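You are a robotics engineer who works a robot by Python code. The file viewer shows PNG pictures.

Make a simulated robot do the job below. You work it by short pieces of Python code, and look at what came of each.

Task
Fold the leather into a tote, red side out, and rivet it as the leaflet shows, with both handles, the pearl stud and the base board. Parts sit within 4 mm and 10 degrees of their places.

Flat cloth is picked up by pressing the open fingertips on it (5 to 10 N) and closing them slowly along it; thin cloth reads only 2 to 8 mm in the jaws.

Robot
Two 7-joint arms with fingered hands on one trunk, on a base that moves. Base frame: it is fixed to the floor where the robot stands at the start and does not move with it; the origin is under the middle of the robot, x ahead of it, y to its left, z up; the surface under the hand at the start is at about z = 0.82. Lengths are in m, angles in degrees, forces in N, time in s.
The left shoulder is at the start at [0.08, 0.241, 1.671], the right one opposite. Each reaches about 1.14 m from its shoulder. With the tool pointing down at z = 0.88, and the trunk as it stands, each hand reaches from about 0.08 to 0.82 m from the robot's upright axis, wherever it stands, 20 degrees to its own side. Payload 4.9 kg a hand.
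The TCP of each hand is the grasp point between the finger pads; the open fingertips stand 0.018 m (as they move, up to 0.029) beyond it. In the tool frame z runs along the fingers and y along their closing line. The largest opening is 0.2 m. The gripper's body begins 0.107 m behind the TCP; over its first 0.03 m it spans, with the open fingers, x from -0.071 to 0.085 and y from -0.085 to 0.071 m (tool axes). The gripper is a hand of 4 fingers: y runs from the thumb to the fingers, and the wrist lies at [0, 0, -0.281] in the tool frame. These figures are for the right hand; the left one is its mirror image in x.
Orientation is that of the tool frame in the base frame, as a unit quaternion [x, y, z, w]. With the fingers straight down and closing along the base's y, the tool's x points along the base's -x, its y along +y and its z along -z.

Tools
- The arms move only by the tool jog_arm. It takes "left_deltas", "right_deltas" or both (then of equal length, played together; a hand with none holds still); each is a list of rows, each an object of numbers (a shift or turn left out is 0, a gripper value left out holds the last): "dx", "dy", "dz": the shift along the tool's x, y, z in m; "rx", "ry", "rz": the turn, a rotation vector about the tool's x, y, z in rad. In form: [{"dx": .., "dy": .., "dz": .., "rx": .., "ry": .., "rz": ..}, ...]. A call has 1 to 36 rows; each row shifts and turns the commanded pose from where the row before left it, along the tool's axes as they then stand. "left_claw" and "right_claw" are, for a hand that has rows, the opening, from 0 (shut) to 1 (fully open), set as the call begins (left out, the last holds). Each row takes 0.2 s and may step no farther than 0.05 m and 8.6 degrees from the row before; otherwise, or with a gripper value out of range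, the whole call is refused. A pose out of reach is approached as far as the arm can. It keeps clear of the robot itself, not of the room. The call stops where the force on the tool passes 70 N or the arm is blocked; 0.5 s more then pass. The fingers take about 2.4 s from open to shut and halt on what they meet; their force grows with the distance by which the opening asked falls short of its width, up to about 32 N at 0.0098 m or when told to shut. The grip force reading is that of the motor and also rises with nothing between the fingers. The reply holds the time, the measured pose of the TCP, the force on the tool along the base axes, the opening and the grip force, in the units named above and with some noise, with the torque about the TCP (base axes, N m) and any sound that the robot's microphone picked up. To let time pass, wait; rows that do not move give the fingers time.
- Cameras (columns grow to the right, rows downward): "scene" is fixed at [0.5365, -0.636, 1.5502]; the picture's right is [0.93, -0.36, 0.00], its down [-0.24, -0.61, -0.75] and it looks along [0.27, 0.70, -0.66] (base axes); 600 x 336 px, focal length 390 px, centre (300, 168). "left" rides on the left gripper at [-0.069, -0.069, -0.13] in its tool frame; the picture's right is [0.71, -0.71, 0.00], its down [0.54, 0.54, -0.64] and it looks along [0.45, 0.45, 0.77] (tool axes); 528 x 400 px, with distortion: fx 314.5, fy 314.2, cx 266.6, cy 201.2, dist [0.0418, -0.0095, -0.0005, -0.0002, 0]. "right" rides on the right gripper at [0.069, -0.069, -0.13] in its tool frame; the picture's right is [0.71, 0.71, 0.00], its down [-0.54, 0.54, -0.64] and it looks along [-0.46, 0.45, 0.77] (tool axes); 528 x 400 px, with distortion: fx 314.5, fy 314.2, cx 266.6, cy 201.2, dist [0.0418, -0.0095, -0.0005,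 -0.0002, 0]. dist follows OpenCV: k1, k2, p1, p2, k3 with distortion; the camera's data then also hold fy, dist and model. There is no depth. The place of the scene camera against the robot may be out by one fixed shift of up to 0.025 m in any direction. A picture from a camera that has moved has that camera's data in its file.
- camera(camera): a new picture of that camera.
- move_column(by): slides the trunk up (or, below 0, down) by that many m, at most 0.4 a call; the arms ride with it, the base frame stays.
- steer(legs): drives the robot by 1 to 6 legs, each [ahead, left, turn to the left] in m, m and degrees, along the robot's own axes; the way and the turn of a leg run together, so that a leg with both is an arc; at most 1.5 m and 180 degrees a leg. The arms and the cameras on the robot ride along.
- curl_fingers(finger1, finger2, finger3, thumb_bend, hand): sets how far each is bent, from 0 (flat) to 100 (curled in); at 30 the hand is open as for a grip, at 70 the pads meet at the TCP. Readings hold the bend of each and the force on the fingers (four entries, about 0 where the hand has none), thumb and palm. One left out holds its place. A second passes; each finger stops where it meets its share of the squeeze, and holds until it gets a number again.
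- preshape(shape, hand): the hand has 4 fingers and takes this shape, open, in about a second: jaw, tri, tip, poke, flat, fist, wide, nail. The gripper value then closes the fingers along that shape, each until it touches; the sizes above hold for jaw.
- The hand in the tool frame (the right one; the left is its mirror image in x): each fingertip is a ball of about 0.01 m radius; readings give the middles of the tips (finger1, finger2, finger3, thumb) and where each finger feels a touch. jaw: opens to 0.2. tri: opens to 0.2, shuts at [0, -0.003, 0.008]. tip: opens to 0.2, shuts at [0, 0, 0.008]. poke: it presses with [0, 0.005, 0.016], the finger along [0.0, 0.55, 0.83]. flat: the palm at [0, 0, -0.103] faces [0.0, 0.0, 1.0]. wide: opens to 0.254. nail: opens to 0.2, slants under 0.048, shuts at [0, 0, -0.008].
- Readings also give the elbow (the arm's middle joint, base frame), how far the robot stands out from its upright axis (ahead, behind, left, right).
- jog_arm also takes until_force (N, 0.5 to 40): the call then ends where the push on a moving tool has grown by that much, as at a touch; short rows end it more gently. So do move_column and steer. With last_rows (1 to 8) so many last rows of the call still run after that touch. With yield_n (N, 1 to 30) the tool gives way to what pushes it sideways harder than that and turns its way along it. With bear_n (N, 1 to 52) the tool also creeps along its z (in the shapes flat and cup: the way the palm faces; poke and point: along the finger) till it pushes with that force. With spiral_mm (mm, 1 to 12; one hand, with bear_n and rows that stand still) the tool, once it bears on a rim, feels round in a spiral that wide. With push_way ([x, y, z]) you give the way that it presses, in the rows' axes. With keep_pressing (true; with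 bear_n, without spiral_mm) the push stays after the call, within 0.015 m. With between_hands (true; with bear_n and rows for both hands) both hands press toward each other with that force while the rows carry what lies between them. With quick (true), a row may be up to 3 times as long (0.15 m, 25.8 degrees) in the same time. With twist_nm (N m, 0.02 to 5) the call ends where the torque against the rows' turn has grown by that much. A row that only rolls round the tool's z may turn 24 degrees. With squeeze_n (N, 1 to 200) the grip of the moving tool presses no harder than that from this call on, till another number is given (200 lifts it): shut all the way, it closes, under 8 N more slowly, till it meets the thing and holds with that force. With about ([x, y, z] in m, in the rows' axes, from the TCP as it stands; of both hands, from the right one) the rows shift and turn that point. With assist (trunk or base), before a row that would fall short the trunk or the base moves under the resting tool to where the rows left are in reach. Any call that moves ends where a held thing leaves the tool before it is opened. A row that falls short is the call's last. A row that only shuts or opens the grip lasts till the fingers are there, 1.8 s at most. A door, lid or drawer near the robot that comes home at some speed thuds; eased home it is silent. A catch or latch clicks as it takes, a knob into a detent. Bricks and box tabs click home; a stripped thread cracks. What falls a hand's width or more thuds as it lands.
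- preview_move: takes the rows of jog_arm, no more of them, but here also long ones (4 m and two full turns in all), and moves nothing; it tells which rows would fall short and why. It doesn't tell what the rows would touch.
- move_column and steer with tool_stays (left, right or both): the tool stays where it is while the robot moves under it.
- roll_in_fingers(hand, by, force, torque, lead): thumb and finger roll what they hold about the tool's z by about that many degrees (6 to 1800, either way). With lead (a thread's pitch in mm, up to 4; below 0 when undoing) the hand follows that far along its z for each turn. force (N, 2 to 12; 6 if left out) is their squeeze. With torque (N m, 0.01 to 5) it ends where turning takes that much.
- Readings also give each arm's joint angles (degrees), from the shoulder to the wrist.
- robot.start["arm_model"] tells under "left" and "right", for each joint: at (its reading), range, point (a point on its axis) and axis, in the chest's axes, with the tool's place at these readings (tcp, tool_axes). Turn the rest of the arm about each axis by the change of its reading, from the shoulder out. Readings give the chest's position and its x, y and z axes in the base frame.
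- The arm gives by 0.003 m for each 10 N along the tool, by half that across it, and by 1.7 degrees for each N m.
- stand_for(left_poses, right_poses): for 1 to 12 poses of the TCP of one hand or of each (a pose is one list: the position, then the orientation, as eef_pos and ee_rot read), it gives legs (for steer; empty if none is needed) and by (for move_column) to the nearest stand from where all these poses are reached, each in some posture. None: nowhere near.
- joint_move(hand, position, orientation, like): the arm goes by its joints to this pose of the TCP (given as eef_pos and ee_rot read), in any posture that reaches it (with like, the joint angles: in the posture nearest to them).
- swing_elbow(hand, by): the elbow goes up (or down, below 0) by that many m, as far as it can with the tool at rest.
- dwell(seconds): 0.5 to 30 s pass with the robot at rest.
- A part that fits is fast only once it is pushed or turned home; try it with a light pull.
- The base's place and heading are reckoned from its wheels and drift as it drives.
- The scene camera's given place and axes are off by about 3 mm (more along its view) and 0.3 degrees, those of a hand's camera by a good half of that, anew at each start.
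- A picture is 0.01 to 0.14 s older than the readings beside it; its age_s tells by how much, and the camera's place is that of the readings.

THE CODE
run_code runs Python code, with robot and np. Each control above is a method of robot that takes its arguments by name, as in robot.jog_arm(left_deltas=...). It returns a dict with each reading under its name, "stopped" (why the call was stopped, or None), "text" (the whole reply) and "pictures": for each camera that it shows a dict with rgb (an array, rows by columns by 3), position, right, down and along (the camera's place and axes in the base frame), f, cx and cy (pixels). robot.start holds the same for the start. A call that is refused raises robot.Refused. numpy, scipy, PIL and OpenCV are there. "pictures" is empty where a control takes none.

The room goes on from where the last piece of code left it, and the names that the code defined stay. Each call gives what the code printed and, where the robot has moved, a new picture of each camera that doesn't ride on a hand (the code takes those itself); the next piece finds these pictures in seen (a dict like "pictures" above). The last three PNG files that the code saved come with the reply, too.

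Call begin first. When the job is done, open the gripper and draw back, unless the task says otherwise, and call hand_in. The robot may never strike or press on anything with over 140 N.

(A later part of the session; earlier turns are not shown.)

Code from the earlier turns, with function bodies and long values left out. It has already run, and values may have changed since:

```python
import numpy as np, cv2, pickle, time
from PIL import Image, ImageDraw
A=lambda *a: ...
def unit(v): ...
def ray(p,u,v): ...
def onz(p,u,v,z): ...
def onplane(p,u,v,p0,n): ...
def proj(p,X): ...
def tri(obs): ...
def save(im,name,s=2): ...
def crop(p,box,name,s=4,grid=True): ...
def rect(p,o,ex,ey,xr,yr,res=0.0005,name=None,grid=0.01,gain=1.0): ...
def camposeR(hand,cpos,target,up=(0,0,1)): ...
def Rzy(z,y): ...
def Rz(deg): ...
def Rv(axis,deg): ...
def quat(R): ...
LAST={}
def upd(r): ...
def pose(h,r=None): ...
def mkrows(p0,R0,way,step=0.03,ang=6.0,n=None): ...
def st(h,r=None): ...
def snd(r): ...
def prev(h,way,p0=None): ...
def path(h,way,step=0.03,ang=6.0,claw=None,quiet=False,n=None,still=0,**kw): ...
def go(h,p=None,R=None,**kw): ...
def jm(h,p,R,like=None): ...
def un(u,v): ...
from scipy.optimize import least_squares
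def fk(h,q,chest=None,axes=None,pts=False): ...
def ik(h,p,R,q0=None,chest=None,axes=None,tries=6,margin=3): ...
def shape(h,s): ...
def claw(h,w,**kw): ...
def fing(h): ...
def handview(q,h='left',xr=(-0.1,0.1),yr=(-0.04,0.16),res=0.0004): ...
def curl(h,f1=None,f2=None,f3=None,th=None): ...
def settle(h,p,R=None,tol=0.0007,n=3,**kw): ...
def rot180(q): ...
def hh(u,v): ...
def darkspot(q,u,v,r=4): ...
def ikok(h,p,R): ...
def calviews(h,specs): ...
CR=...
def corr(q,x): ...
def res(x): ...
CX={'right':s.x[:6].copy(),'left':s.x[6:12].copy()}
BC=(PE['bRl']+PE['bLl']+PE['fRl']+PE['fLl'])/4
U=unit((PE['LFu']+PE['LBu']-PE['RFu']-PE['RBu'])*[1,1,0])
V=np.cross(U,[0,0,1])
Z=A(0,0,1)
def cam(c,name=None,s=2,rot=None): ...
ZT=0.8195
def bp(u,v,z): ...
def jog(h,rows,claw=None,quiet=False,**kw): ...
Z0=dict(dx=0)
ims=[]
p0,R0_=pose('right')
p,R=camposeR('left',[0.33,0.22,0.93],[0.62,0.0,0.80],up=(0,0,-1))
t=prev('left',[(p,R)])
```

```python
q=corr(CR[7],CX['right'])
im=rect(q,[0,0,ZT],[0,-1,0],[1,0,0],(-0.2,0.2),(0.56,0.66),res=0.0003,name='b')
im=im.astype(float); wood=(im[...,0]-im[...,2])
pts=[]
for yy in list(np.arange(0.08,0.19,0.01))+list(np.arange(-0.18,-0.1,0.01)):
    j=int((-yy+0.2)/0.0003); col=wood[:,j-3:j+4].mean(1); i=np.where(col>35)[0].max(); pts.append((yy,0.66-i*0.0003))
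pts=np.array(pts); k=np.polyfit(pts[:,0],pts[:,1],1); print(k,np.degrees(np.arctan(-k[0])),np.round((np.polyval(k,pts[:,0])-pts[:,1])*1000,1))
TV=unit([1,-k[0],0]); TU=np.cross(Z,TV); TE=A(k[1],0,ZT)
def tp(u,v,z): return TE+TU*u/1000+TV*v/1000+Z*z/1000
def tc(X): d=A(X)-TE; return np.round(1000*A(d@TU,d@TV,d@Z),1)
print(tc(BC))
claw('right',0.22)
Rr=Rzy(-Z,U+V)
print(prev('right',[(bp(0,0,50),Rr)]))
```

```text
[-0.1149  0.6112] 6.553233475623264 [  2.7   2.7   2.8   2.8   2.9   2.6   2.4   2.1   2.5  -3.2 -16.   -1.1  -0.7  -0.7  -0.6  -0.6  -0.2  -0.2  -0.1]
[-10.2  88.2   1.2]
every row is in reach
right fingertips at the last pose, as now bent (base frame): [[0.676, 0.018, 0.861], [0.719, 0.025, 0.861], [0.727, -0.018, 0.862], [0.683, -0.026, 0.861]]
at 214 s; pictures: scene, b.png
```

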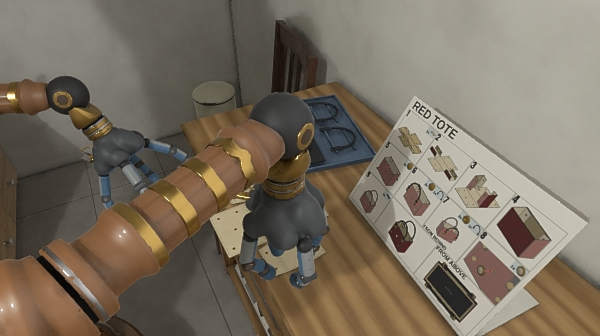

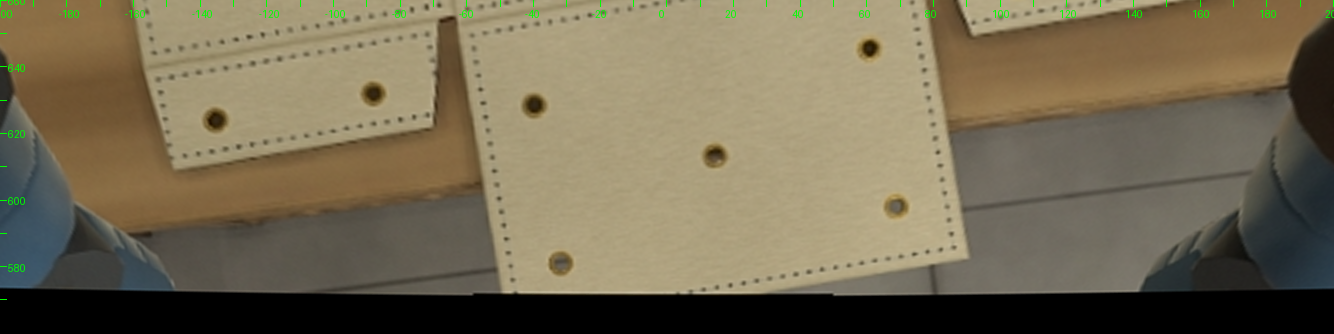

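```python
TV=unit([1,0.1263,0]); TU=np.cross(Z,TV); TE=A(0.6102,0,ZT); print(tc(BC))
h4=r'''
def model(c,ang,a=None,zt=0.001):
    """c centre on table, ang heading of V (deg), a: fold angles F,B,L,R,LF,LB,RF,RB. returns polys, holes (mid-plane)"""
    d=dict(F=0,B=0,L=0,R=0,LF=0,LB=0,RF=0,RB=0); d.update(a or {})
    if np.ndim(ang)==0:
        v=A(np.cos(np.radians(ang)),np.sin(np.radians(ang)),0); z=A(0,0,1); u=np.cross(z,v); o=A(c[0],c[1],ZT+zt)
    else: u,v,z=ang; o=A(c)+z*zt
    u=u/1000;v=v/1000;z=z/1000
    P={'base':[o+u*i*70+v*j*36 for i,j in [(-1,-1),(1,-1),(1,1),(-1,1)]]}; H={}
    cs=lambda x:(np.cos(np.radians(x)),np.sin(np.radians(x)))
    for k,sg in [('F',-1),('B',1)]:
        c_,s_=cs(d[k]); e=sg*v*c_+z*s_; h=o+sg*v*36
        P[k]=[h-70*u,h+70*u,h+70*u+95*e,h-70*u+95*e]
        for kk,su in [('L',1),('R',-1)]:
            H[k.lower()+kk+'l']=h+su*51*u+28*e; H[k.lower()+kk+'u']=h+su*51*u+76*e
        if k=='F': H['fC']=h+52*e
    for k,su in [('L',1),('R',-1)]:
        c_,s_=cs(d[k]); e=su*u*c_+z*s_; n=-su*u*s_+z*c_; h=o+su*u*70
        P[k]=[h-33.2*v,h+33.2*v,h+33.2*v+95*e,h-33.2*v+95*e]
        for kk,sg in [('F',-1),('B',1)]:
            c2,s2=cs(d[k+kk]); f=sg*v*c2+n*s2; g=h+sg*33.2*v
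            P[k+kk]=[g+5*e,g+95*e,g+91.5*e+32*f,g+12*e+32*f]
            H[k+kk+'l']=g+28*e+19.1*f; H[k+kk+'u']=g+76*e+19.1*f
    return P,H
def overlay(q,P,H,name,s=2,col=(0,255,0),box=None,gain=1.0):
    im=q['rgb']
    if gain!=1: im=np.clip(255*(im/255.)**(1/gain),0,255).astype(np.uint8)
    x0,y0,x1,y1=box or (0,0,im.shape[1],im.shape[0])
    I=Image.fromarray(im[y0:y1,x0:x1]); I=I.resize((int(I.width*s),int(I.height*s)),Image.BICUBIC); d=ImageDraw.Draw(I)
    f=lambda X:(proj(q,X)-[x0,y0]+0.5)*s
    for k,pl in P.items():
        pl=np.array(pl); pts=np.concatenate([np.linspace(pl[i],pl[(i+1)%len(pl)],6) for i in range(len(pl))]); uv=f(pts)
        if np.abs(uv).max()<5000: d.line([tuple(x) for x in uv],fill=col)
    for k,X in H.items():
        u,v=f(X); d.line([(u-4,v),(u+4,v)],fill=(255,0,255)); d.line([(u,v-4),(u,v+4)],fill=(255,0,255))
    if name: I.save(name+'.png')
    return np.array(I)
'''
open('/workdir/h4.py','w').write(h4); exec(h4)
path('right',[(bp(0,0,90),Rr),(bp(0,0,28),Rr)],ang=8)
jog('right',[dict(dz=0.002)]*10,until_force=3); fing('right')
jog('right',[Z0]*3,bear_n=6); fing('right')
p0,R0_=pose('right')
tgt=tp(-10,40,0); tgt[2]=p0[2]
go('right',tgt,Rz(7.2-9.55)@R0_,step=0.005,bear_n=6); fing('right')
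p0,R0_=pose('right'); go('right',p0+[0,0,0.03],step=0.01,quiet=True)
q=cam('right'); overlay(q,*model(tgt,7.2),'a'); q=cam('left'); overlay(q,*model(tgt,7.2),'b')
```

```text
[-11.3  89.1   1.2]
right t 217.7 p [ 0.7027 -0.0003  0.8487] z [ 0.001 -0.004 -1.   ] y [ 0.579  0.815 -0.003] F [0.9, 0.3, -0.5] w 0.043 gf 0.2 stop: None
right t 219.2 p [0.7014 0.0006 0.842 ] z [ 0.001 -0.004 -1.   ] y [ 0.579  0.815 -0.003] F [0.1, 0.2, 0.9] w 0.0431 gf 0.1 stop: stopped in row 5 (right hand): the force on the tool changed by as much as was asked; the commanded pose now lies on the row's line, as far along as the tool got
right jaw w 0.0431 gf 0.1 bend [61.0, 61.0, 61.0, 61.0] tips [[0.0313, 0.0, 0.0086], [0.0002, 0.0314, 0.0079], [-0.0321, 0.0, 0.0074], [0.0004, -0.0314, 0.0084]] ff [0.0, 0.1, 0.3, 0.0, 0.4, 0.1]
right t 220.1 p [0.7016 0.0007 0.8418] z [ 0.001 -0.004 -1.   ] y [ 0.579  0.815 -0.003] F [-0.5, -0.3, 4.5] w 0.0444 gf 0.1 stop: None
right jaw w 0.0444 gf 0.1 bend [61.0, 61.0, 61.0, 61.0] tips [[0.0313, 0.0, 0.0086], [0.0002, 0.0314, 0.0079], [-0.0321, 0.0, 0.0074], [-0.0005, -0.0321, 0.0074]] ff [1.8, 0.7, 1.8, 0.0, 1.0, 0.0]
right t 222.8 p [ 0.6537 -0.0066  0.8421] z [ 0.008 -0.001 -1.   ] y [0.612 0.791 0.004] F [2.3, 0.2, 7.1] w 0.0443 gf 0.0 stop: None
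right jaw w 0.0443 gf 0.0 bend [61.0, 61.0, 61.0, 61.0] tips [[0.0318, 0.0001, 0.0081], [0.0002, 0.0314, 0.0079], [-0.0307, 0.0005, 0.0076], [-0.0005, -0.0321, 0.0074]] ff [1.5, 2.4, 0.0, 0.1, 3.0, 0.0]
at 224 s; pictures: scene, a.png, b.png
```

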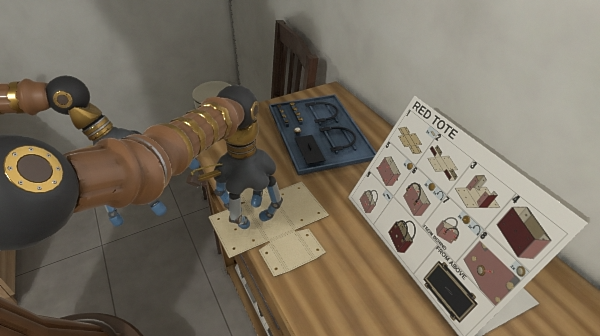

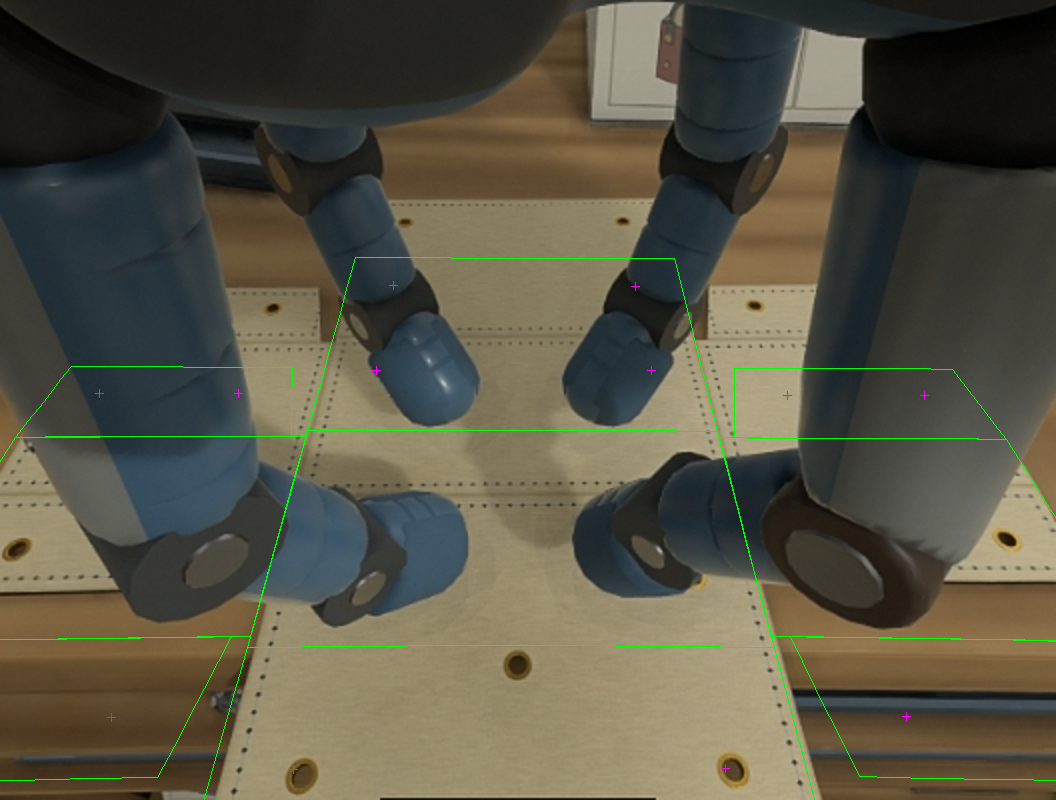

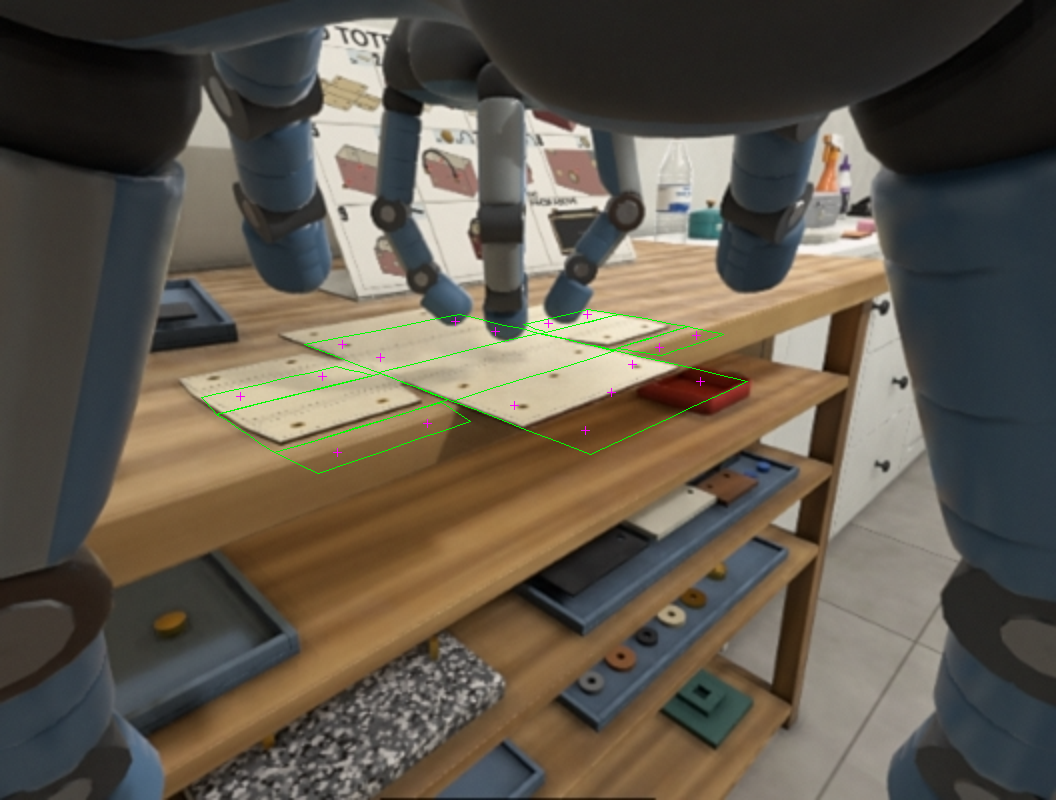

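```python
go('right',bp(0,0,70),Rzy(-Z,U),ang=8)
shape('right','tip'); claw('right',1.0); upd(robot.dwell(seconds=1)); fing('right')
go('right',bp(0,0,28),Rzy(-Z,U))
jog('right',[dict(dz=0.002)]*10,until_force=3); fing('right')
jog('right',[Z0]*3,bear_n=6); fing('right')
p0,R0_=pose('right')
for i in range(3):
    go('right',pose('right')[0]-V*0.005,R0_,step=0.0025,bear_n=6)
q=cam('right'); overlay(q,*model(BC,9.55),'a'); q=cam('left'); overlay(q,*model(BC,9.55),'b')
```

```text
right t 225.5 p [0.7019 0.0024 0.8889] z [-0.006  0.001 -1.   ] y [-0.171  0.985  0.003] F [0.3, 0.4, 0.1] w 0.0426 gf 0.0 stop: None
right tip w 0.2003 gf 0.1 bend [0.0, 30.0, 0.0, 30.0] tips [[0.1459, 0.0006, -0.0134], [0.0, 0.1099, 0.009], [-0.1462, 0.0001, -0.0122], [0.0, -0.1105, 0.0096]] ff [0.0, 0.0, 0.0, 0.0, 0.0, 0.0]
right t 228.7 p [ 0.6979 -0.0011  0.8458] z [ 0.002  0.004 -1.   ] y [-0.167  0.986  0.004] F [0.8, -0.4, 0.7] w 0.2003 gf 0.0 stop: None
right t 230.4 p [ 0.6989 -0.0001  0.8386] z [ 0.004  0.002 -1.   ] y [-0.167  0.986  0.002] F [0.6, 0.9, 0.4] w 0.1986 gf 0.0 stop: stopped in row 6 (right hand): the force on the tool changed by as much as was asked; the commanded pose now lies on the row's line, as far along as the tool got
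right tip w 0.1986 gf 0.0 bend [0.0, 30.0, 0.0, 31.0] tips [[0.1459, 0.0006, -0.0134], [0.0, 0.1099, 0.009], [-0.1462, 0.0001, -0.0122], [-0.0002, -0.1101, 0.0077]] ff [0.0, 0.4, 0.0, 0.1, 0.4, 0.1]
right t 231.2 p [0.6996 0.0001 0.8382] z [ 0.004  0.002 -1.   ] y [-0.167  0.986  0.002] F [-1.8, -0.4, 4.0] w 0.1997 gf 0.1 stop: None
right tip w 0.1997 gf 0.1 bend [0.0, 30.0, 0.0, 30.0] tips [[0.1459, 0.0006, -0.0134], [0.0, 0.1099, 0.009], [-0.1462, 0.0001, -0.0122], [-0.0002, -0.1101, 0.0077]] ff [0.1, 1.7, 0.0, 0.0, 2.6, 0.1]
right t 232.0 p [0.6972 0.0005 0.8382] z [ 0.008  0.003 -1.   ] y [-0.169  0.986  0.001] F [3.2, -0.3, 5.3] w 0.1998 gf 0.0 stop: None
right t 232.8 p [ 0.6915 -0.0009  0.8391] z [ 0.006  0.004 -1.   ] y [-0.161  0.987  0.003] F [3.1, 0.5, 3.9] w 0.1987 gf 0.0 stop: None
right t 233.7 p [ 0.6878 -0.0011  0.8384] z [ 0.002  0.    -1.   ] y [-0.171  0.985 -0.   ] F [3.6, 1.4, 6.9] w 0.1998 gf 0.1 stop: None
at 234 s; pictures: scene, a.png, b.png
```

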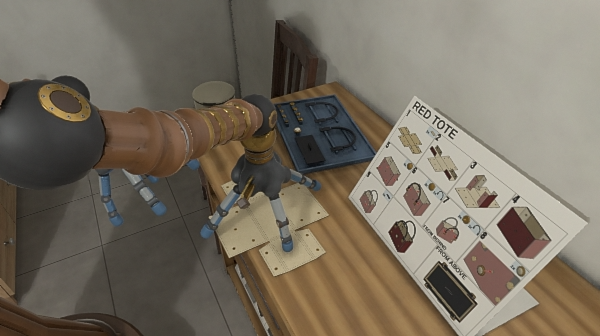

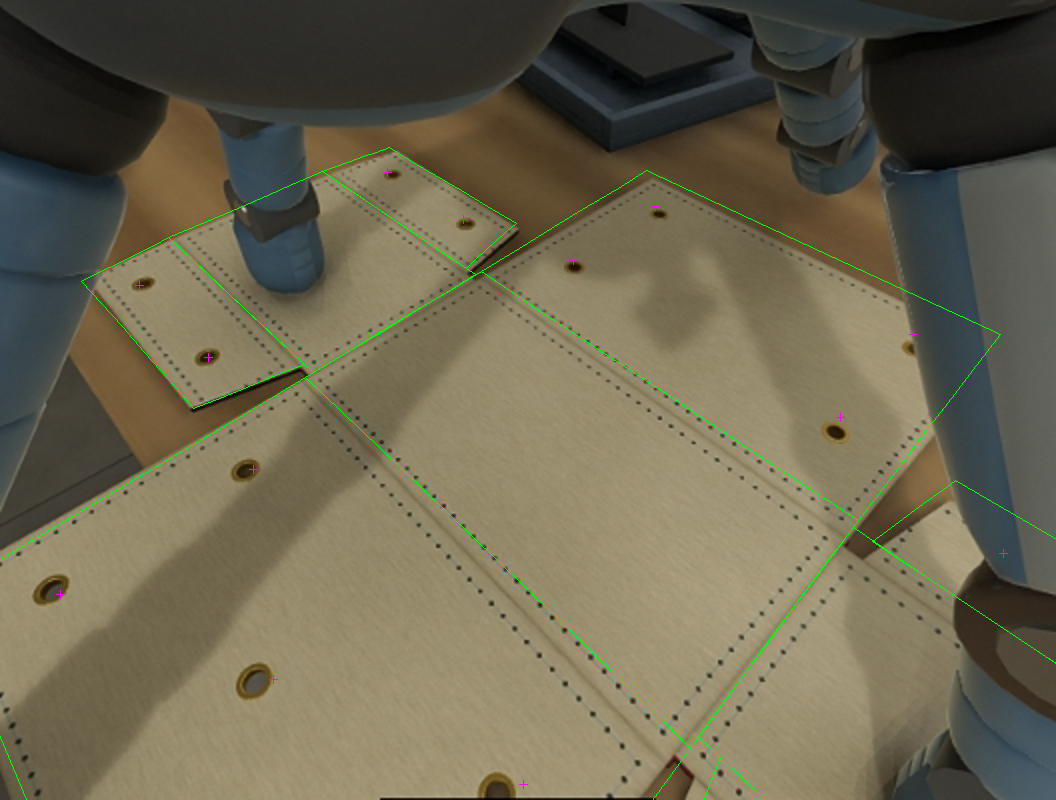

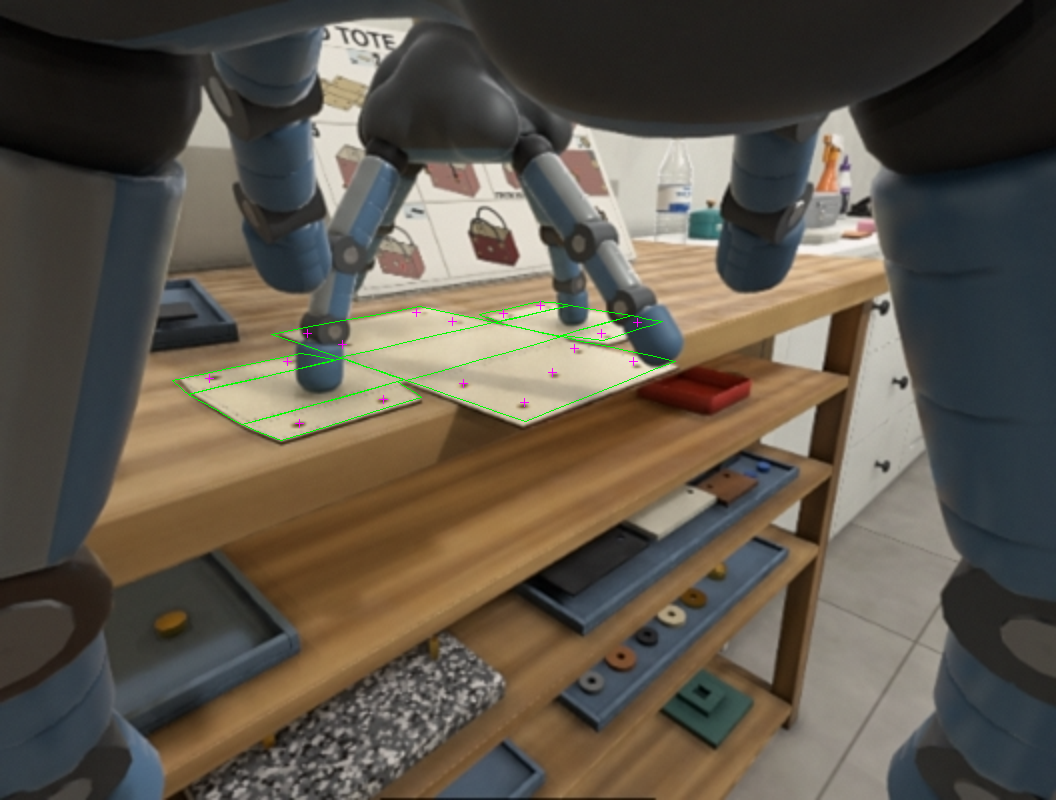

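```python
p0,R0_=pose('right'); go('right',p0+[0,0,0.04],step=0.01,quiet=True)
pv,Rv_=camposeR('right',[0.66,-0.16,1.14],[0.66,0.03,0.82],up=(0,0,-1))
go('right',pv,Rv_,ang=8); shape('right','jaw')
def findblank(q,c,ang,keys=None,a=None,r=4,zt=0.0012,show='a'):
    x=A(c[0],c[1],ang)
    for it,rad in enumerate([7,r,r]):
        P,H=model(x[:2],x[2],a,zt); ob=[]
        for k in (keys or H):
            uv=proj(q,H[k])
            if not(95<uv[0]<432 and 10<uv[1]<390): continue
            d=darkspot(q,*uv,r=rad); g=q['rgb'].astype(float)
            ring=np.mean([g[int(d[1]+8*np.sin(t)),int(d[0]+8*np.cos(t))] for t in np.arange(0,6.2,0.8)],0)
            if ring[0]>ring[2]*1.1 and ring[1]>0.85*ring[0] and g[int(round(d[1])),int(round(d[0]))].mean()<0.7*ring.mean(): ob.append((k,d))
        s=least_squares(lambda x:np.concatenate([proj(q,model(x[:2],x[2],a,zt)[1][k])-d for k,d in ob]),x,loss='soft_l1',f_scale=0.5,x_scale=[.001,.001,.5]); x=s.x
    print('blank',x,len(ob),'res',np.round(np.abs(s.fun).max(),1),np.round(np.median(np.abs(s.fun)),2),'table coords',tc([x[0],x[1],ZT]))
    if show: overlay(q,*model(x[:2],x[2],a,zt),show)
    return x
def setblank(x):
    global BC,U,V,BA
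    BC=A(x[0],x[1],ZT); BA=x[2]; V=A(np.cos(np.radians(BA)),np.sin(np.radians(BA)),0); U=np.cross(Z,V)
q=cam('right'); setblank(findblank(q,BC,9.55))
Rl=Rzy(V,-Z)
print(ik('left',bp(0,-160,1),Rl)); print(prev('left',[(bp(0,-190,1),Rl),(bp(0,-124,1),Rl)]))
```

```text
right t 236.3 p [ 0.6574 -0.0836  0.9957] z [-0.001 -0.162 -0.987] y [-0.711  0.694 -0.113] F [0.0, 0.6, -0.8] w 0.1979 gf 0.1 stop: None
blank [ 0.6972 -0.0005  7.7492] 17 res 0.3 0.09 table coords [-11.4  86.2   0. ]
(np.float64(3.4), array([-67.,  19.,  37.,  11.,  40.,  75., 154.]))
left hand would fall short: row 2 (row 2: the arm is stretched; short by 0.033 m and 0.0 degrees; the last pose is in reach with the trunk moved by -0.1 m; with assist the robot looks for a place from which the rows are in reach)
left fingertips at the last pose, as now bent (base frame): [[0.567, 0.092, 0.821], [0.581, -0.018, 0.711], [0.596, -0.126, 0.821], [0.581, -0.017, 0.931]]
at 237 s; pictures: scene, a.png
```

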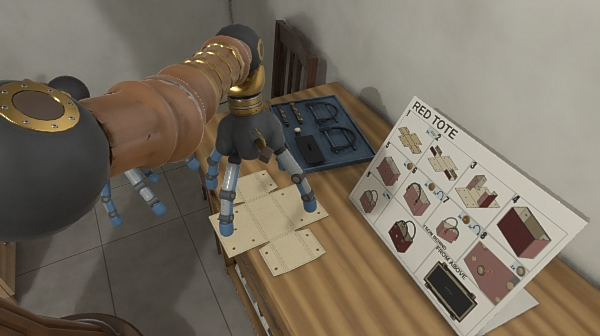

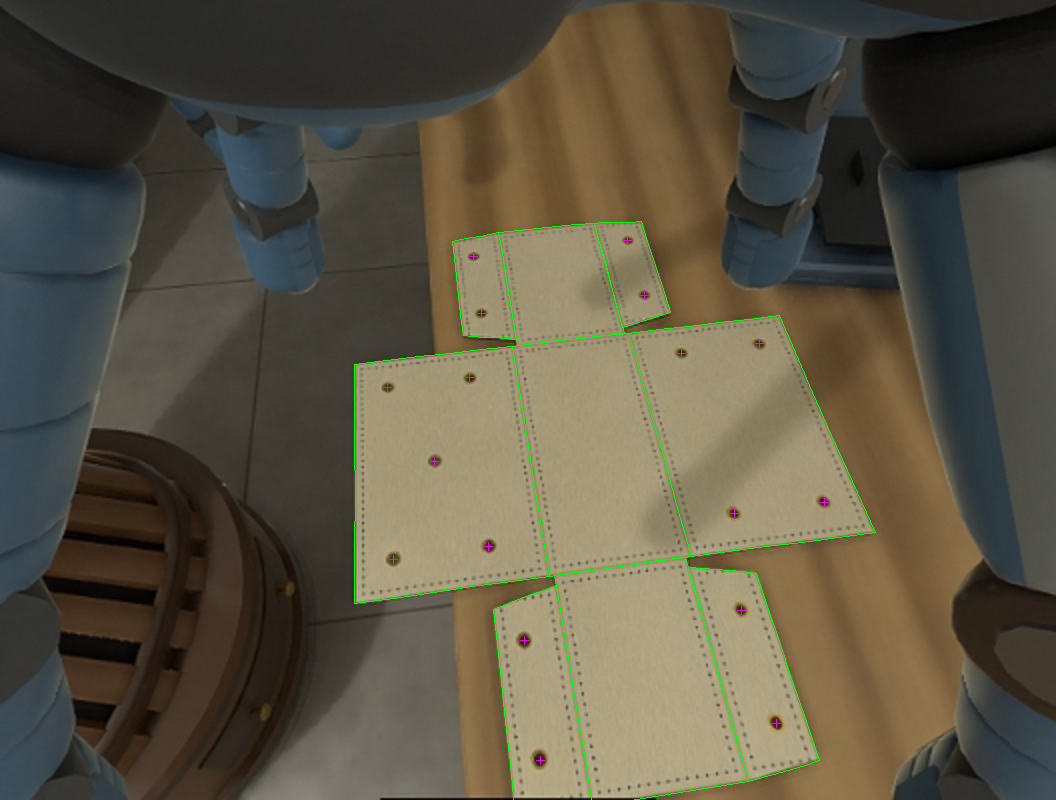

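```python
r=upd(robot.move_column(by=-0.13,tool_stays='both')); print(LAST['chest position'],r['stopped']); st('left'); st('right')
print(prev('left',[(bp(0,-230,60),Rl),(bp(0,-200,1),Rl),(bp(0,-124,1),Rl),(bp(0,-170,1),Rl)]))
```

```text
[0.0046, -0.0001, 1.4887] None
left t 239.7 p [0.4511 0.1305 0.8766] z [ 0.404 -0.301 -0.864] y [ 0.062 -0.933  0.354] F [-0.6, -0.1, -0.9] w 0.1997 gf 0.1 stop: None
right t 239.7 p [ 0.6584 -0.0849  0.9966] z [-0.001 -0.164 -0.986] y [-0.71   0.695 -0.115] F [0.2, -0.5, 0.2] w 0.1995 gf 0.1 stop: None
every row is in reach
left fingertips at the last pose, as now bent (base frame): [[0.522, 0.085, 0.819], [0.537, -0.024, 0.709], [0.551, -0.132, 0.819], [0.537, -0.024, 0.929]]
at 240 s; pictures: scene
```

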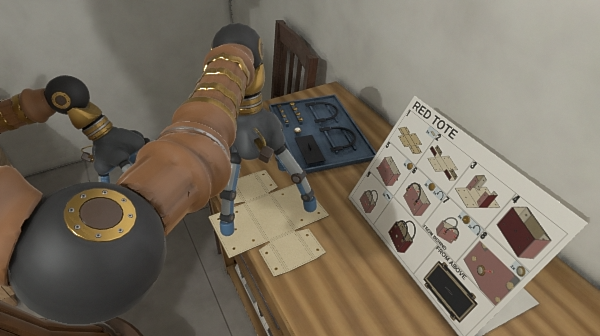

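```python
shape('left','tip'); claw('left',0.2)
r=path('left',[(bp(30,-280,80),Rl),(bp(0,-200,1),Rl)],ang=8)
print(LAST['left_joint angles'])
settle('left',bp(0,-160,1),Rl); fing('left')
q=cam('left'); overlay(q,*model(BC,BA),'a'); cam('right','b')
```

```text
left t 249.0 p [ 0.4992 -0.0261  0.8226] z [0.991 0.135 0.005] y [ 0.005  0.001 -1.   ] F [0.3, -0.6, 0.1] w 0.0408 gf 0.2 stop: None
[-35.7, -8.5, -23.4, 71.5, -104.1, -70.8, -61.9]
left t 251.3 p [ 0.5389 -0.0203  0.8213] z [0.991 0.136 0.002] y [ 0.002  0.002 -1.   ] F [-0.1, 0.2, 0.2] w 0.0408 gf 0.0 stop: None
left tip w 0.0408 gf 0.0 bend [0.0, 62.0, 0.0, 62.0] tips [[-0.1461, -0.0005, -0.0133], [-0.0002, 0.03, 0.0088], [0.1442, -0.0002, -0.0118], [-0.0001, -0.0288, 0.0072]] ff [0.0, 0.1, 0.1, 0.1, 0.1, 0.0]
at 251 s; pictures: scene, a.png, b.png
```

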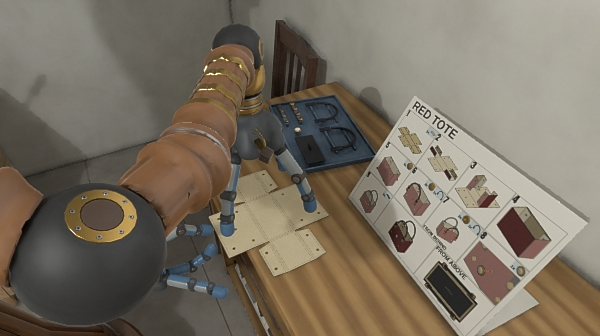

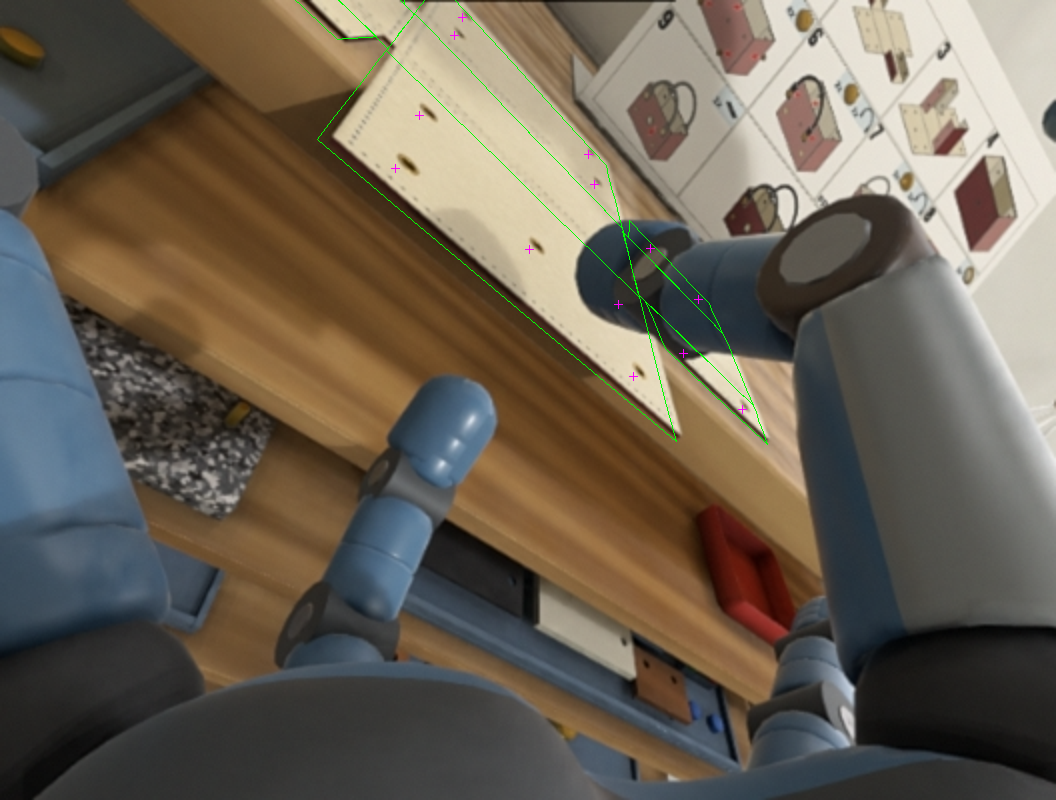

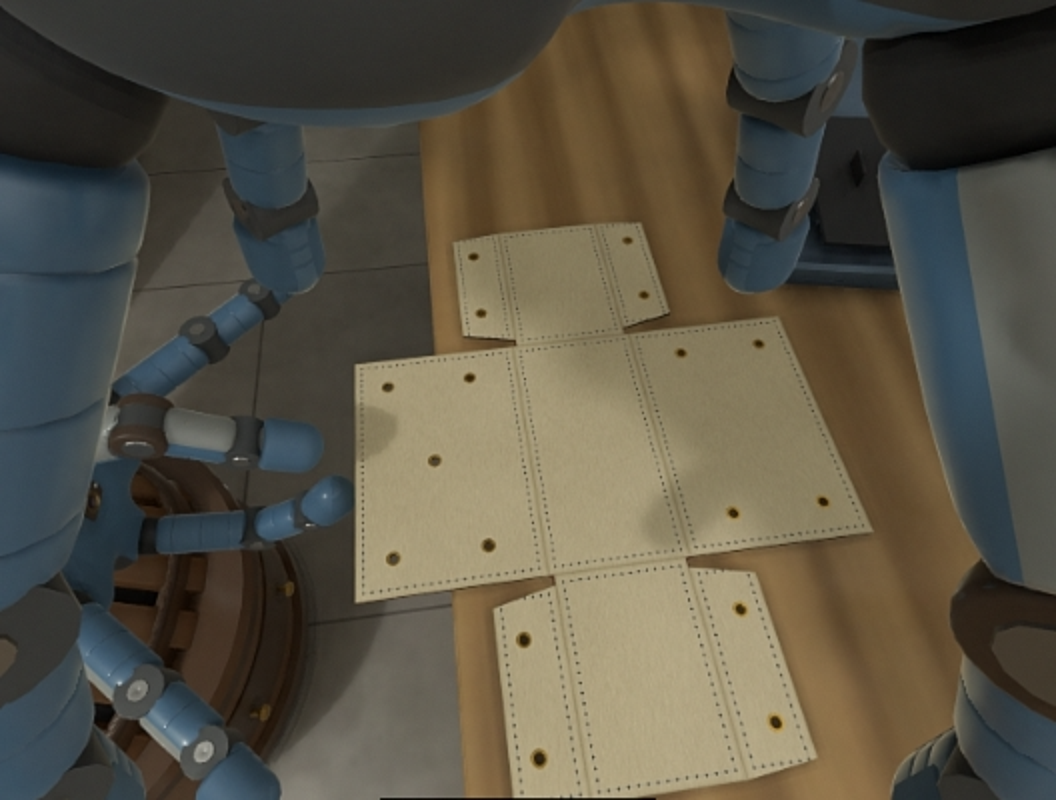

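```python
go('left',bp(0,-124,3),Rl,step=0.01,until_force=4)
jog('left',[Z0]*6,claw=0,squeeze_n=8); fing('left'); print(LAST['left_ft_torque'])
p0,R0_=pose('left')
go('left',p0-TV*0.046,R0_,step=0.004); fing('left')
q=cam('right'); x=findblank(q,BC-TV*0.046,BA)
```

```text
left t 253.1 p [ 0.5743 -0.0179  0.823 ] z [0.991 0.135 0.005] y [ 0.005  0.001 -1.   ] F [0.4, 0.0, 0.0] w 0.0408 gf 0.1 stop: None
left t 256.1 p [ 0.5757 -0.0163  0.8223] z [0.991 0.135 0.005] y [ 0.005  0.001 -1.   ] F [0.8, 0.9, 1.5] w 0.0003 gf 7.5 stop: None
left tip w 0.0003 gf 7.5 bend [22.0, 70.0, 19.0, 70.0] tips [[-0.1213, 0.0001, 0.0042], [-0.0001, 0.0109, 0.0088], [0.1251, -0.0001, 0.0018], [0.0004, -0.0055, 0.0083]] ff [0.1, 7.2, 0.0, 0.0, 8.1, 0.1]
[-0.01, -0.02, 0.0]
left t 258.8 p [ 0.5294 -0.0222  0.8224] z [0.991 0.135 0.001] y [ 0.001  0.001 -1.   ] F [-0.3, 1.3, -0.5] w 0.0003 gf 7.6 stop: None
left tip w 0.0003 gf 7.6 bend [26.0, 70.0, 24.0, 70.0] tips [[-0.1156, 0.0003, 0.0057], [-0.0001, 0.0109, 0.0088], [0.118, 0.0004, 0.0053], [0.0004, -0.0055, 0.0083]] ff [0.0, 7.8, 0.0, 0.1, 7.6, 0.1]
blank [ 0.6514 -0.0073  7.1073] 17 res 2.2 0.14 table coords [-12.4  40.    0. ]
at 259 s; pictures: scene, a.png
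```

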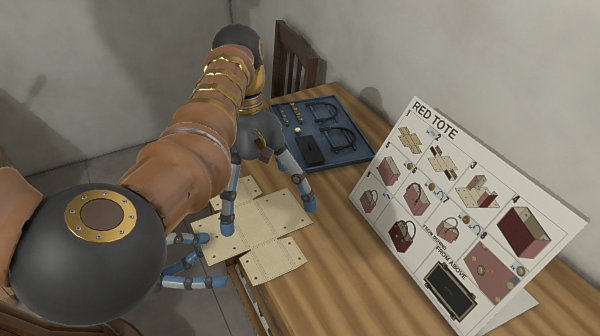

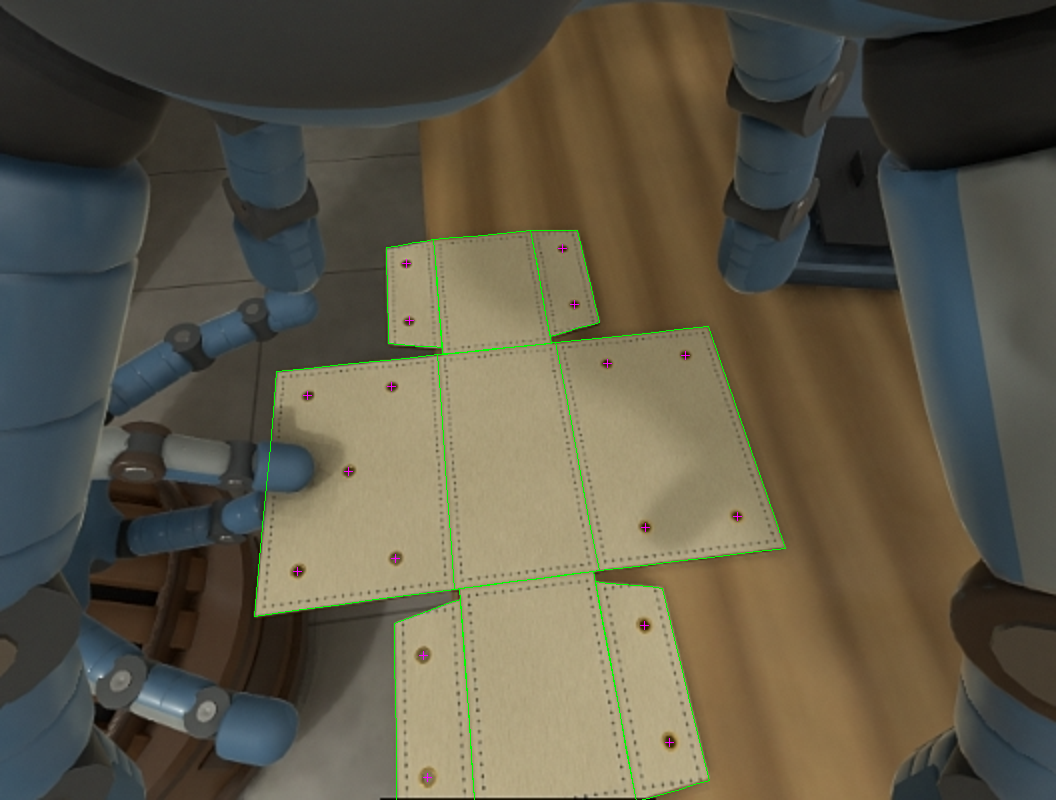

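```python
setblank(x)
jog('left',[Z0]*5,claw=0.2); go('left',pose('left')[0]-V*0.05,None,step=0.01)
h5=r'''
def linkage(r,z):
    # knuckle, DIP (radial, z) for a tip at (r,z)
    if z<-0.03 and r>0.02: return (0.097,-0.056),(0.063,-0.028)
    if z<-0.003 and r<0.05: 
        return (np.interp(r,[0.007,0.015,0.035],[0.063,0.072,0.085]),-0.047),(r+0.027,z-0.006)
    rs=[0,0.0155,0.035,0.11,0.146]
    return (np.interp(r,rs,[0.045,0.058,0.074,0.094,0.107]),np.interp(r,rs,[-0.048,-0.046,-0.046,-0.056,-0.07])),(np.interp(r,rs,[0.018,0.036,0.055,0.108,0.133]),np.interp(r,rs,[-0.012,-0.009,-0.009,-0.018,-0.038]))
def TIPS(h,s,w=0.0):
    m=1 if h=='right' else -1; r=w/2+0.01
    if s=='poke': t=[(0.034,0,-0.039),(0,0.035,-0.039),(-0.034,0,-0.039),(0,0,0.008)]
    elif s=='jaw': t=[(r,0,0.008),(0,r,0.008),(-r,0,0.008),(0,-r,0.008)]
    elif s=='tip': t=[(0.146,0,-0.013),(0,r,0.008),(-0.146,0,-0.013),(0,-r,0.008)]
    elif s=='tipsq': t=[(0.116,0,0.006),(0,r,0.008),(-0.116,0,0.006),(0,-r,0.008)]
    elif s=='nail': t=[(0.146,0,-0.013),(0,r,-0.008),(-0.146,0,-0.013),(0,-r,-0.008)]
    elif s=='nailsq': t=[(0.116,0,0.006),(0,r,-0.008),(-0.116,0,0.006),(0,-r,-0.008)]
    elif s=='fist': t=[(0.003,0,-0.014),(0,0.003,-0.014),(-0.003,0,-0.012),(0,-0.003,-0.02)]
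    return np.array(t)*[m,1,1]
def balls(h,p,R,tips=None):
    m=1 if h=='right' else -1; tips=np.array(LAST[h+'_fingertips']) if tips is None else tips
    B=[];N=[]
    for i,(d,t) in enumerate(zip([A(m,0,0),A(0,1,0),A(-m,0,0),A(0,-1,0)],tips)):
        k,dp=linkage(float(t@d),t[2]); ch=[d*0.058+A(0,0,-0.107),d*k[0]+A(0,0,k[1]),d*dp[0]+A(0,0,dp[1]),t]
        for j,n in enumerate([6,4,3]):
            for s in range(1,n+1): B.append(np.r_[ch[j]+(ch[j+1]-ch[j])*s/n,0.0115]); N.append(['f1','f2','f3','th'][i]+'.'+('tip' if j==2 and s==n else str(j)))
    for a in np.arange(0,6.28,0.785): B.append([0.045*np.cos(a),0.045*np.sin(a),-0.133,0.03]); N.append('palm')
    for z,r in [(-0.14,0.04),(-0.18,0.045),(-0.22,0.04),(-0.281,0.06)]: B.append([0,0,z,r]); N.append('wrist')
    B.append([m*0.076,-0.076,-0.14,0.02]); N.append('cam')
    B=np.array(B); B[:,:3]=p+B[:,:3]@R.T; return B,N
def d_hands(a,b):
    D=np.linalg.norm(a[0][:,None,:3]-b[0][None,:,:3],axis=2)-a[0][:,None,3]-b[0][None,:,3]
    i,j=np.unravel_index(D.argmin(),D.shape); return round(D.min()*1000),a[1][i],b[1][j]
def d_table(a,skip=()):
    B,N=a; v=(B[:,:3]-TE)@TV; z=B[:,2]-ZT
    d=np.where((v>0)&(z<0),np.maximum(-v,z),np.hypot(np.clip(-v,0,None),np.clip(z,0,None)))-B[:,3]
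    for i,n in enumerate(N):
        if any(n.startswith(s) for s in skip): d[i]=9
    return round(d.min()*1000),N[d.argmin()]
def d_poly(a,P,skip=()):
    B,N=a; best=(9,None,None)
    keep=np.array([not any(n.startswith(s) for s in skip) for n in N])
    for k,pl in P.items():
        pl=np.array(pl); e1=unit(pl[1]-pl[0]); n=unit(np.cross(e1,pl[3]-pl[0])); e2=np.cross(n,e1); M=np.stack([e1,e2,n],1)
        q=(pl-pl[0])@M; X=(B[:,:3]-pl[0])@M
        d=np.linalg.norm(X-np.clip(X,q.min(0),q.max(0)),axis=1)-B[:,3]-0.001; d[~keep]=9
        if d.min()<best[0]: best=(d.min(),N[d.argmin()],k)
    return round(best[0]*1000),best[1],best[2]
def tipto(X,R,t): return A(X)-R@A(t)
'''
open('/workdir/h5.py','w').write(h5); exec(h5)
q=cam('right'); x=findblank(q,BC,BA); q=cam('left'); overlay(q,*model(BC,BA),'b')
```

```text
left t 261.0 p [ 0.5296 -0.0222  0.8224] z [0.991 0.135 0.001] y [ 0.001  0.001 -1.   ] F [0.7, -0.2, -0.1] w 0.0398 gf 0.1 stop: None
left t 262.5 p [ 0.479  -0.0297  0.8215] z [0.992 0.128 0.002] y [ 0.002  0.002 -1.   ] F [-0.5, 0.2, 0.6] w 0.0398 gf 0.1 stop: None
blank [ 0.6523 -0.0074  7.1893] 17 res 1.5 0.19 table coords [-12.6  40.8   0. ]
at 262 s; pictures: scene, a.png, b.png
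```

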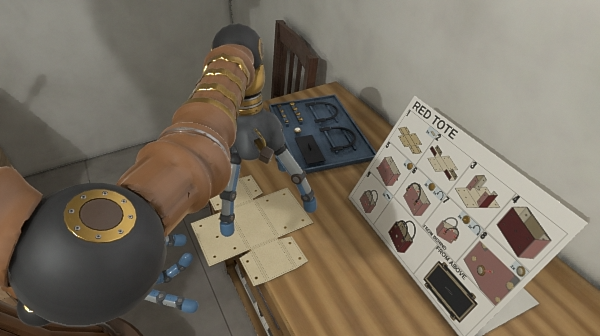

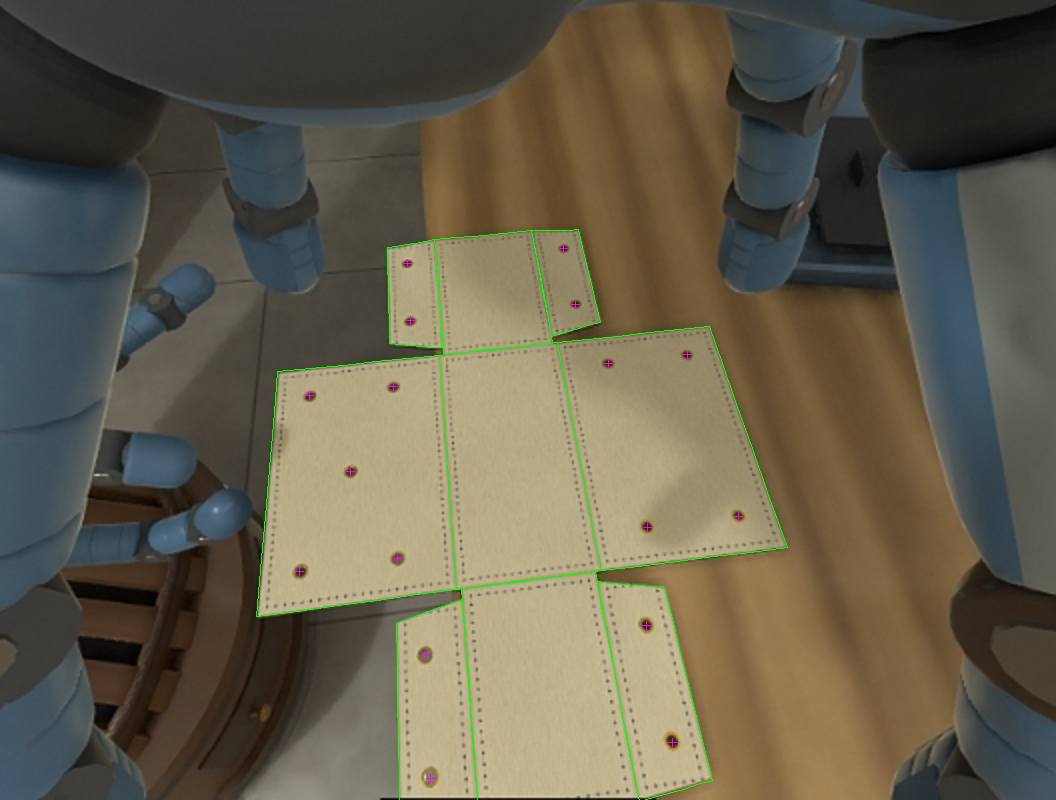

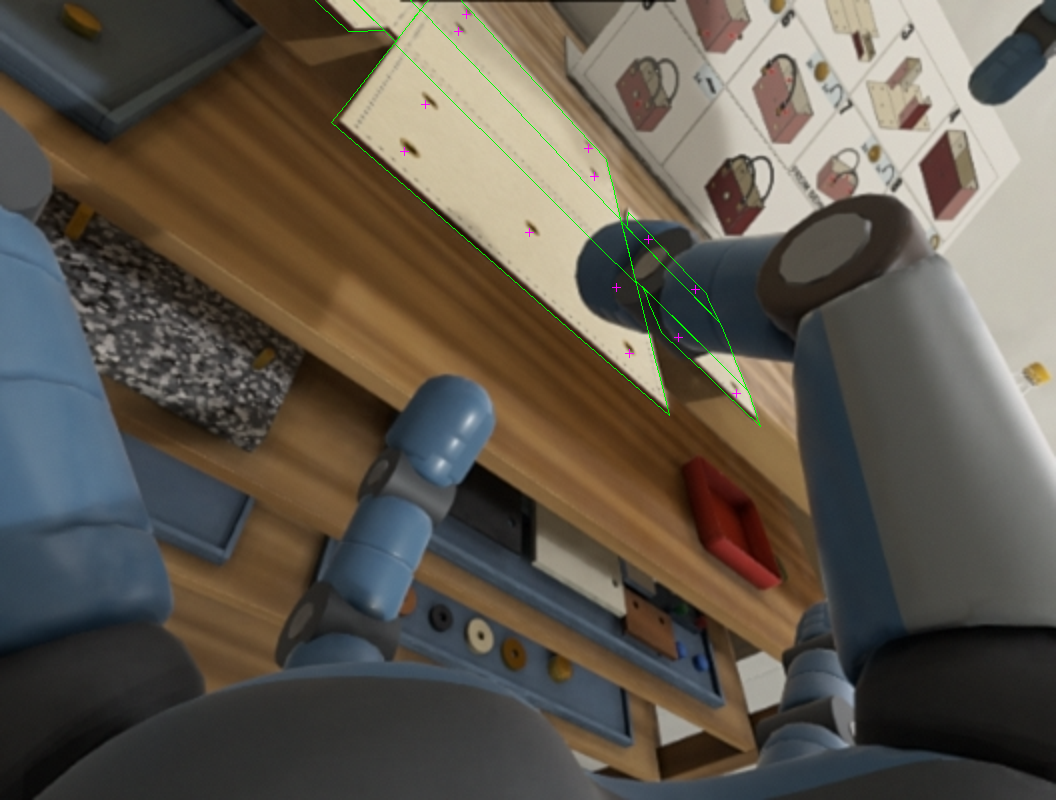

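```python
setblank(x)
def cs(d): return np.cos(np.radians(d)),np.sin(np.radians(d))
HT=np.array([(0.03,0,0.008),(0,0.11,0.008),(-0.03,0,0.008),(0,-0.03,0.008)])
def holdpose(X,az,tilt):
    d=A(*cs(az),0); c_,s_=cs(tilt); R=Rzy(-Z*c_-d*s_,d*c_-Z*s_); return tipto(X,R,[0,0.11,0.008]),R
def pushR(az,pitch):
    d=A(*cs(az),0); c_,s_=cs(pitch); return Rzy(d*c_-Z*s_,d*s_+Z*c_)
def flaptip(u,th,s=20,r=12,sg=-1):
    c_,s_=cs(th); return bp(u,sg*(33.2+s*c_+r*s_),1+s*s_-r*c_)
P,H=model(BC,BA)
for az in [90,75,60]:
  for tilt in [15,25]:
    ph,Rh=holdpose(bp(112,5,12),BA+az+ (90-az)*2,tilt); bh=balls('right',ph,Rh,HT)
    Rp=pushR(BA,55); out=[]
    for th in [-10,45,90,125]:
        b=balls('left',tipto(flaptip(130,th),Rp,[0,0,0.008]),Rp,TIPS('left','poke')); out.append((d_hands(b,bh),d_poly(b,{k:P[k] for k in ['F','L']},['th.tip']),d_table(b)))
    print(az,tilt,ik('right',ph,Rh),[o[0] for o in out])
print([o[1:] for o in out]); print(ik('left',flaptip(130,0),Rp))
```

```text
90 15 (np.float64(0.0), array([ 12.,  54., -89.,  74.,  47., -94., -32.])) [(1, 'f2.1', 'f2.0'), (9, 'f2.1', 'f2.0'), (4, 'f2.1', 'f2.0'), (-4, 'f1.0', 'f1.1')]
90 25 (np.float64(0.0), array([   4.,   57.,  -90.,   69.,   47., -100.,  -29.])) [(-7, 'f2.0', 'f2.0'), (-1, 'f2.0', 'f2.0'), (-6, 'f2.0', 'f2.0'), (-13, 'f2.1', 'f2.0')]
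75 15 (np.float64(0.0), array([ 11.,  56., -92.,  72.,  47., -89., -46.])) [(1, 'f2.1', 'f2.0'), (9, 'f2.1', 'f2.0'), (4, 'f2.1', 'f2.0'), (-2, 'f2.1', 'f2.0')]
75 25 (np.float64(0.0), array([  5.,  58., -94.,  70.,  44., -96., -42.])) [(-8, 'f2.0', 'f2.0'), (-2, 'f2.0', 'f2.0'), (-7, 'f2.1', 'f2.0'), (-14, 'f2.1', 'f2.0')]
60 15 (np.float64(0.0), array([ 10.,  58., -93.,  70.,  47., -84., -60.])) [(1, 'f2.1', 'f2.0'), (9, 'f2.1', 'f2.0'), (4, 'f2.1', 'f2.0'), (-2, 'f2.1', 'f2.0')]
60 25 (np.float64(0.0), array([  6.,  60., -96.,  71.,  42., -90., -54.])) [(-10, 'f2.0', 'f2.0'), (-3, 'f2.0', 'f2.0'), (-8, 'f2.1', 'f2.0'), (-14, 'f2.1', 'f2.0')]
[((2, 'f1.1', 'F'), (-2, 'th.tip')), ((20, 'th.2', 'L'), (5, 'th.tip')), ((18, 'th.2', 'L'), (10, 'th.tip')), ((14, 'th.2', 'L'), (13, 'th.tip'))]
(np.float64(0.0), array([  30.,  -16.,  -41.,  106.,  159.,   61., -161.]))
at 262 s; pictures: none, as the robot has not moved
```

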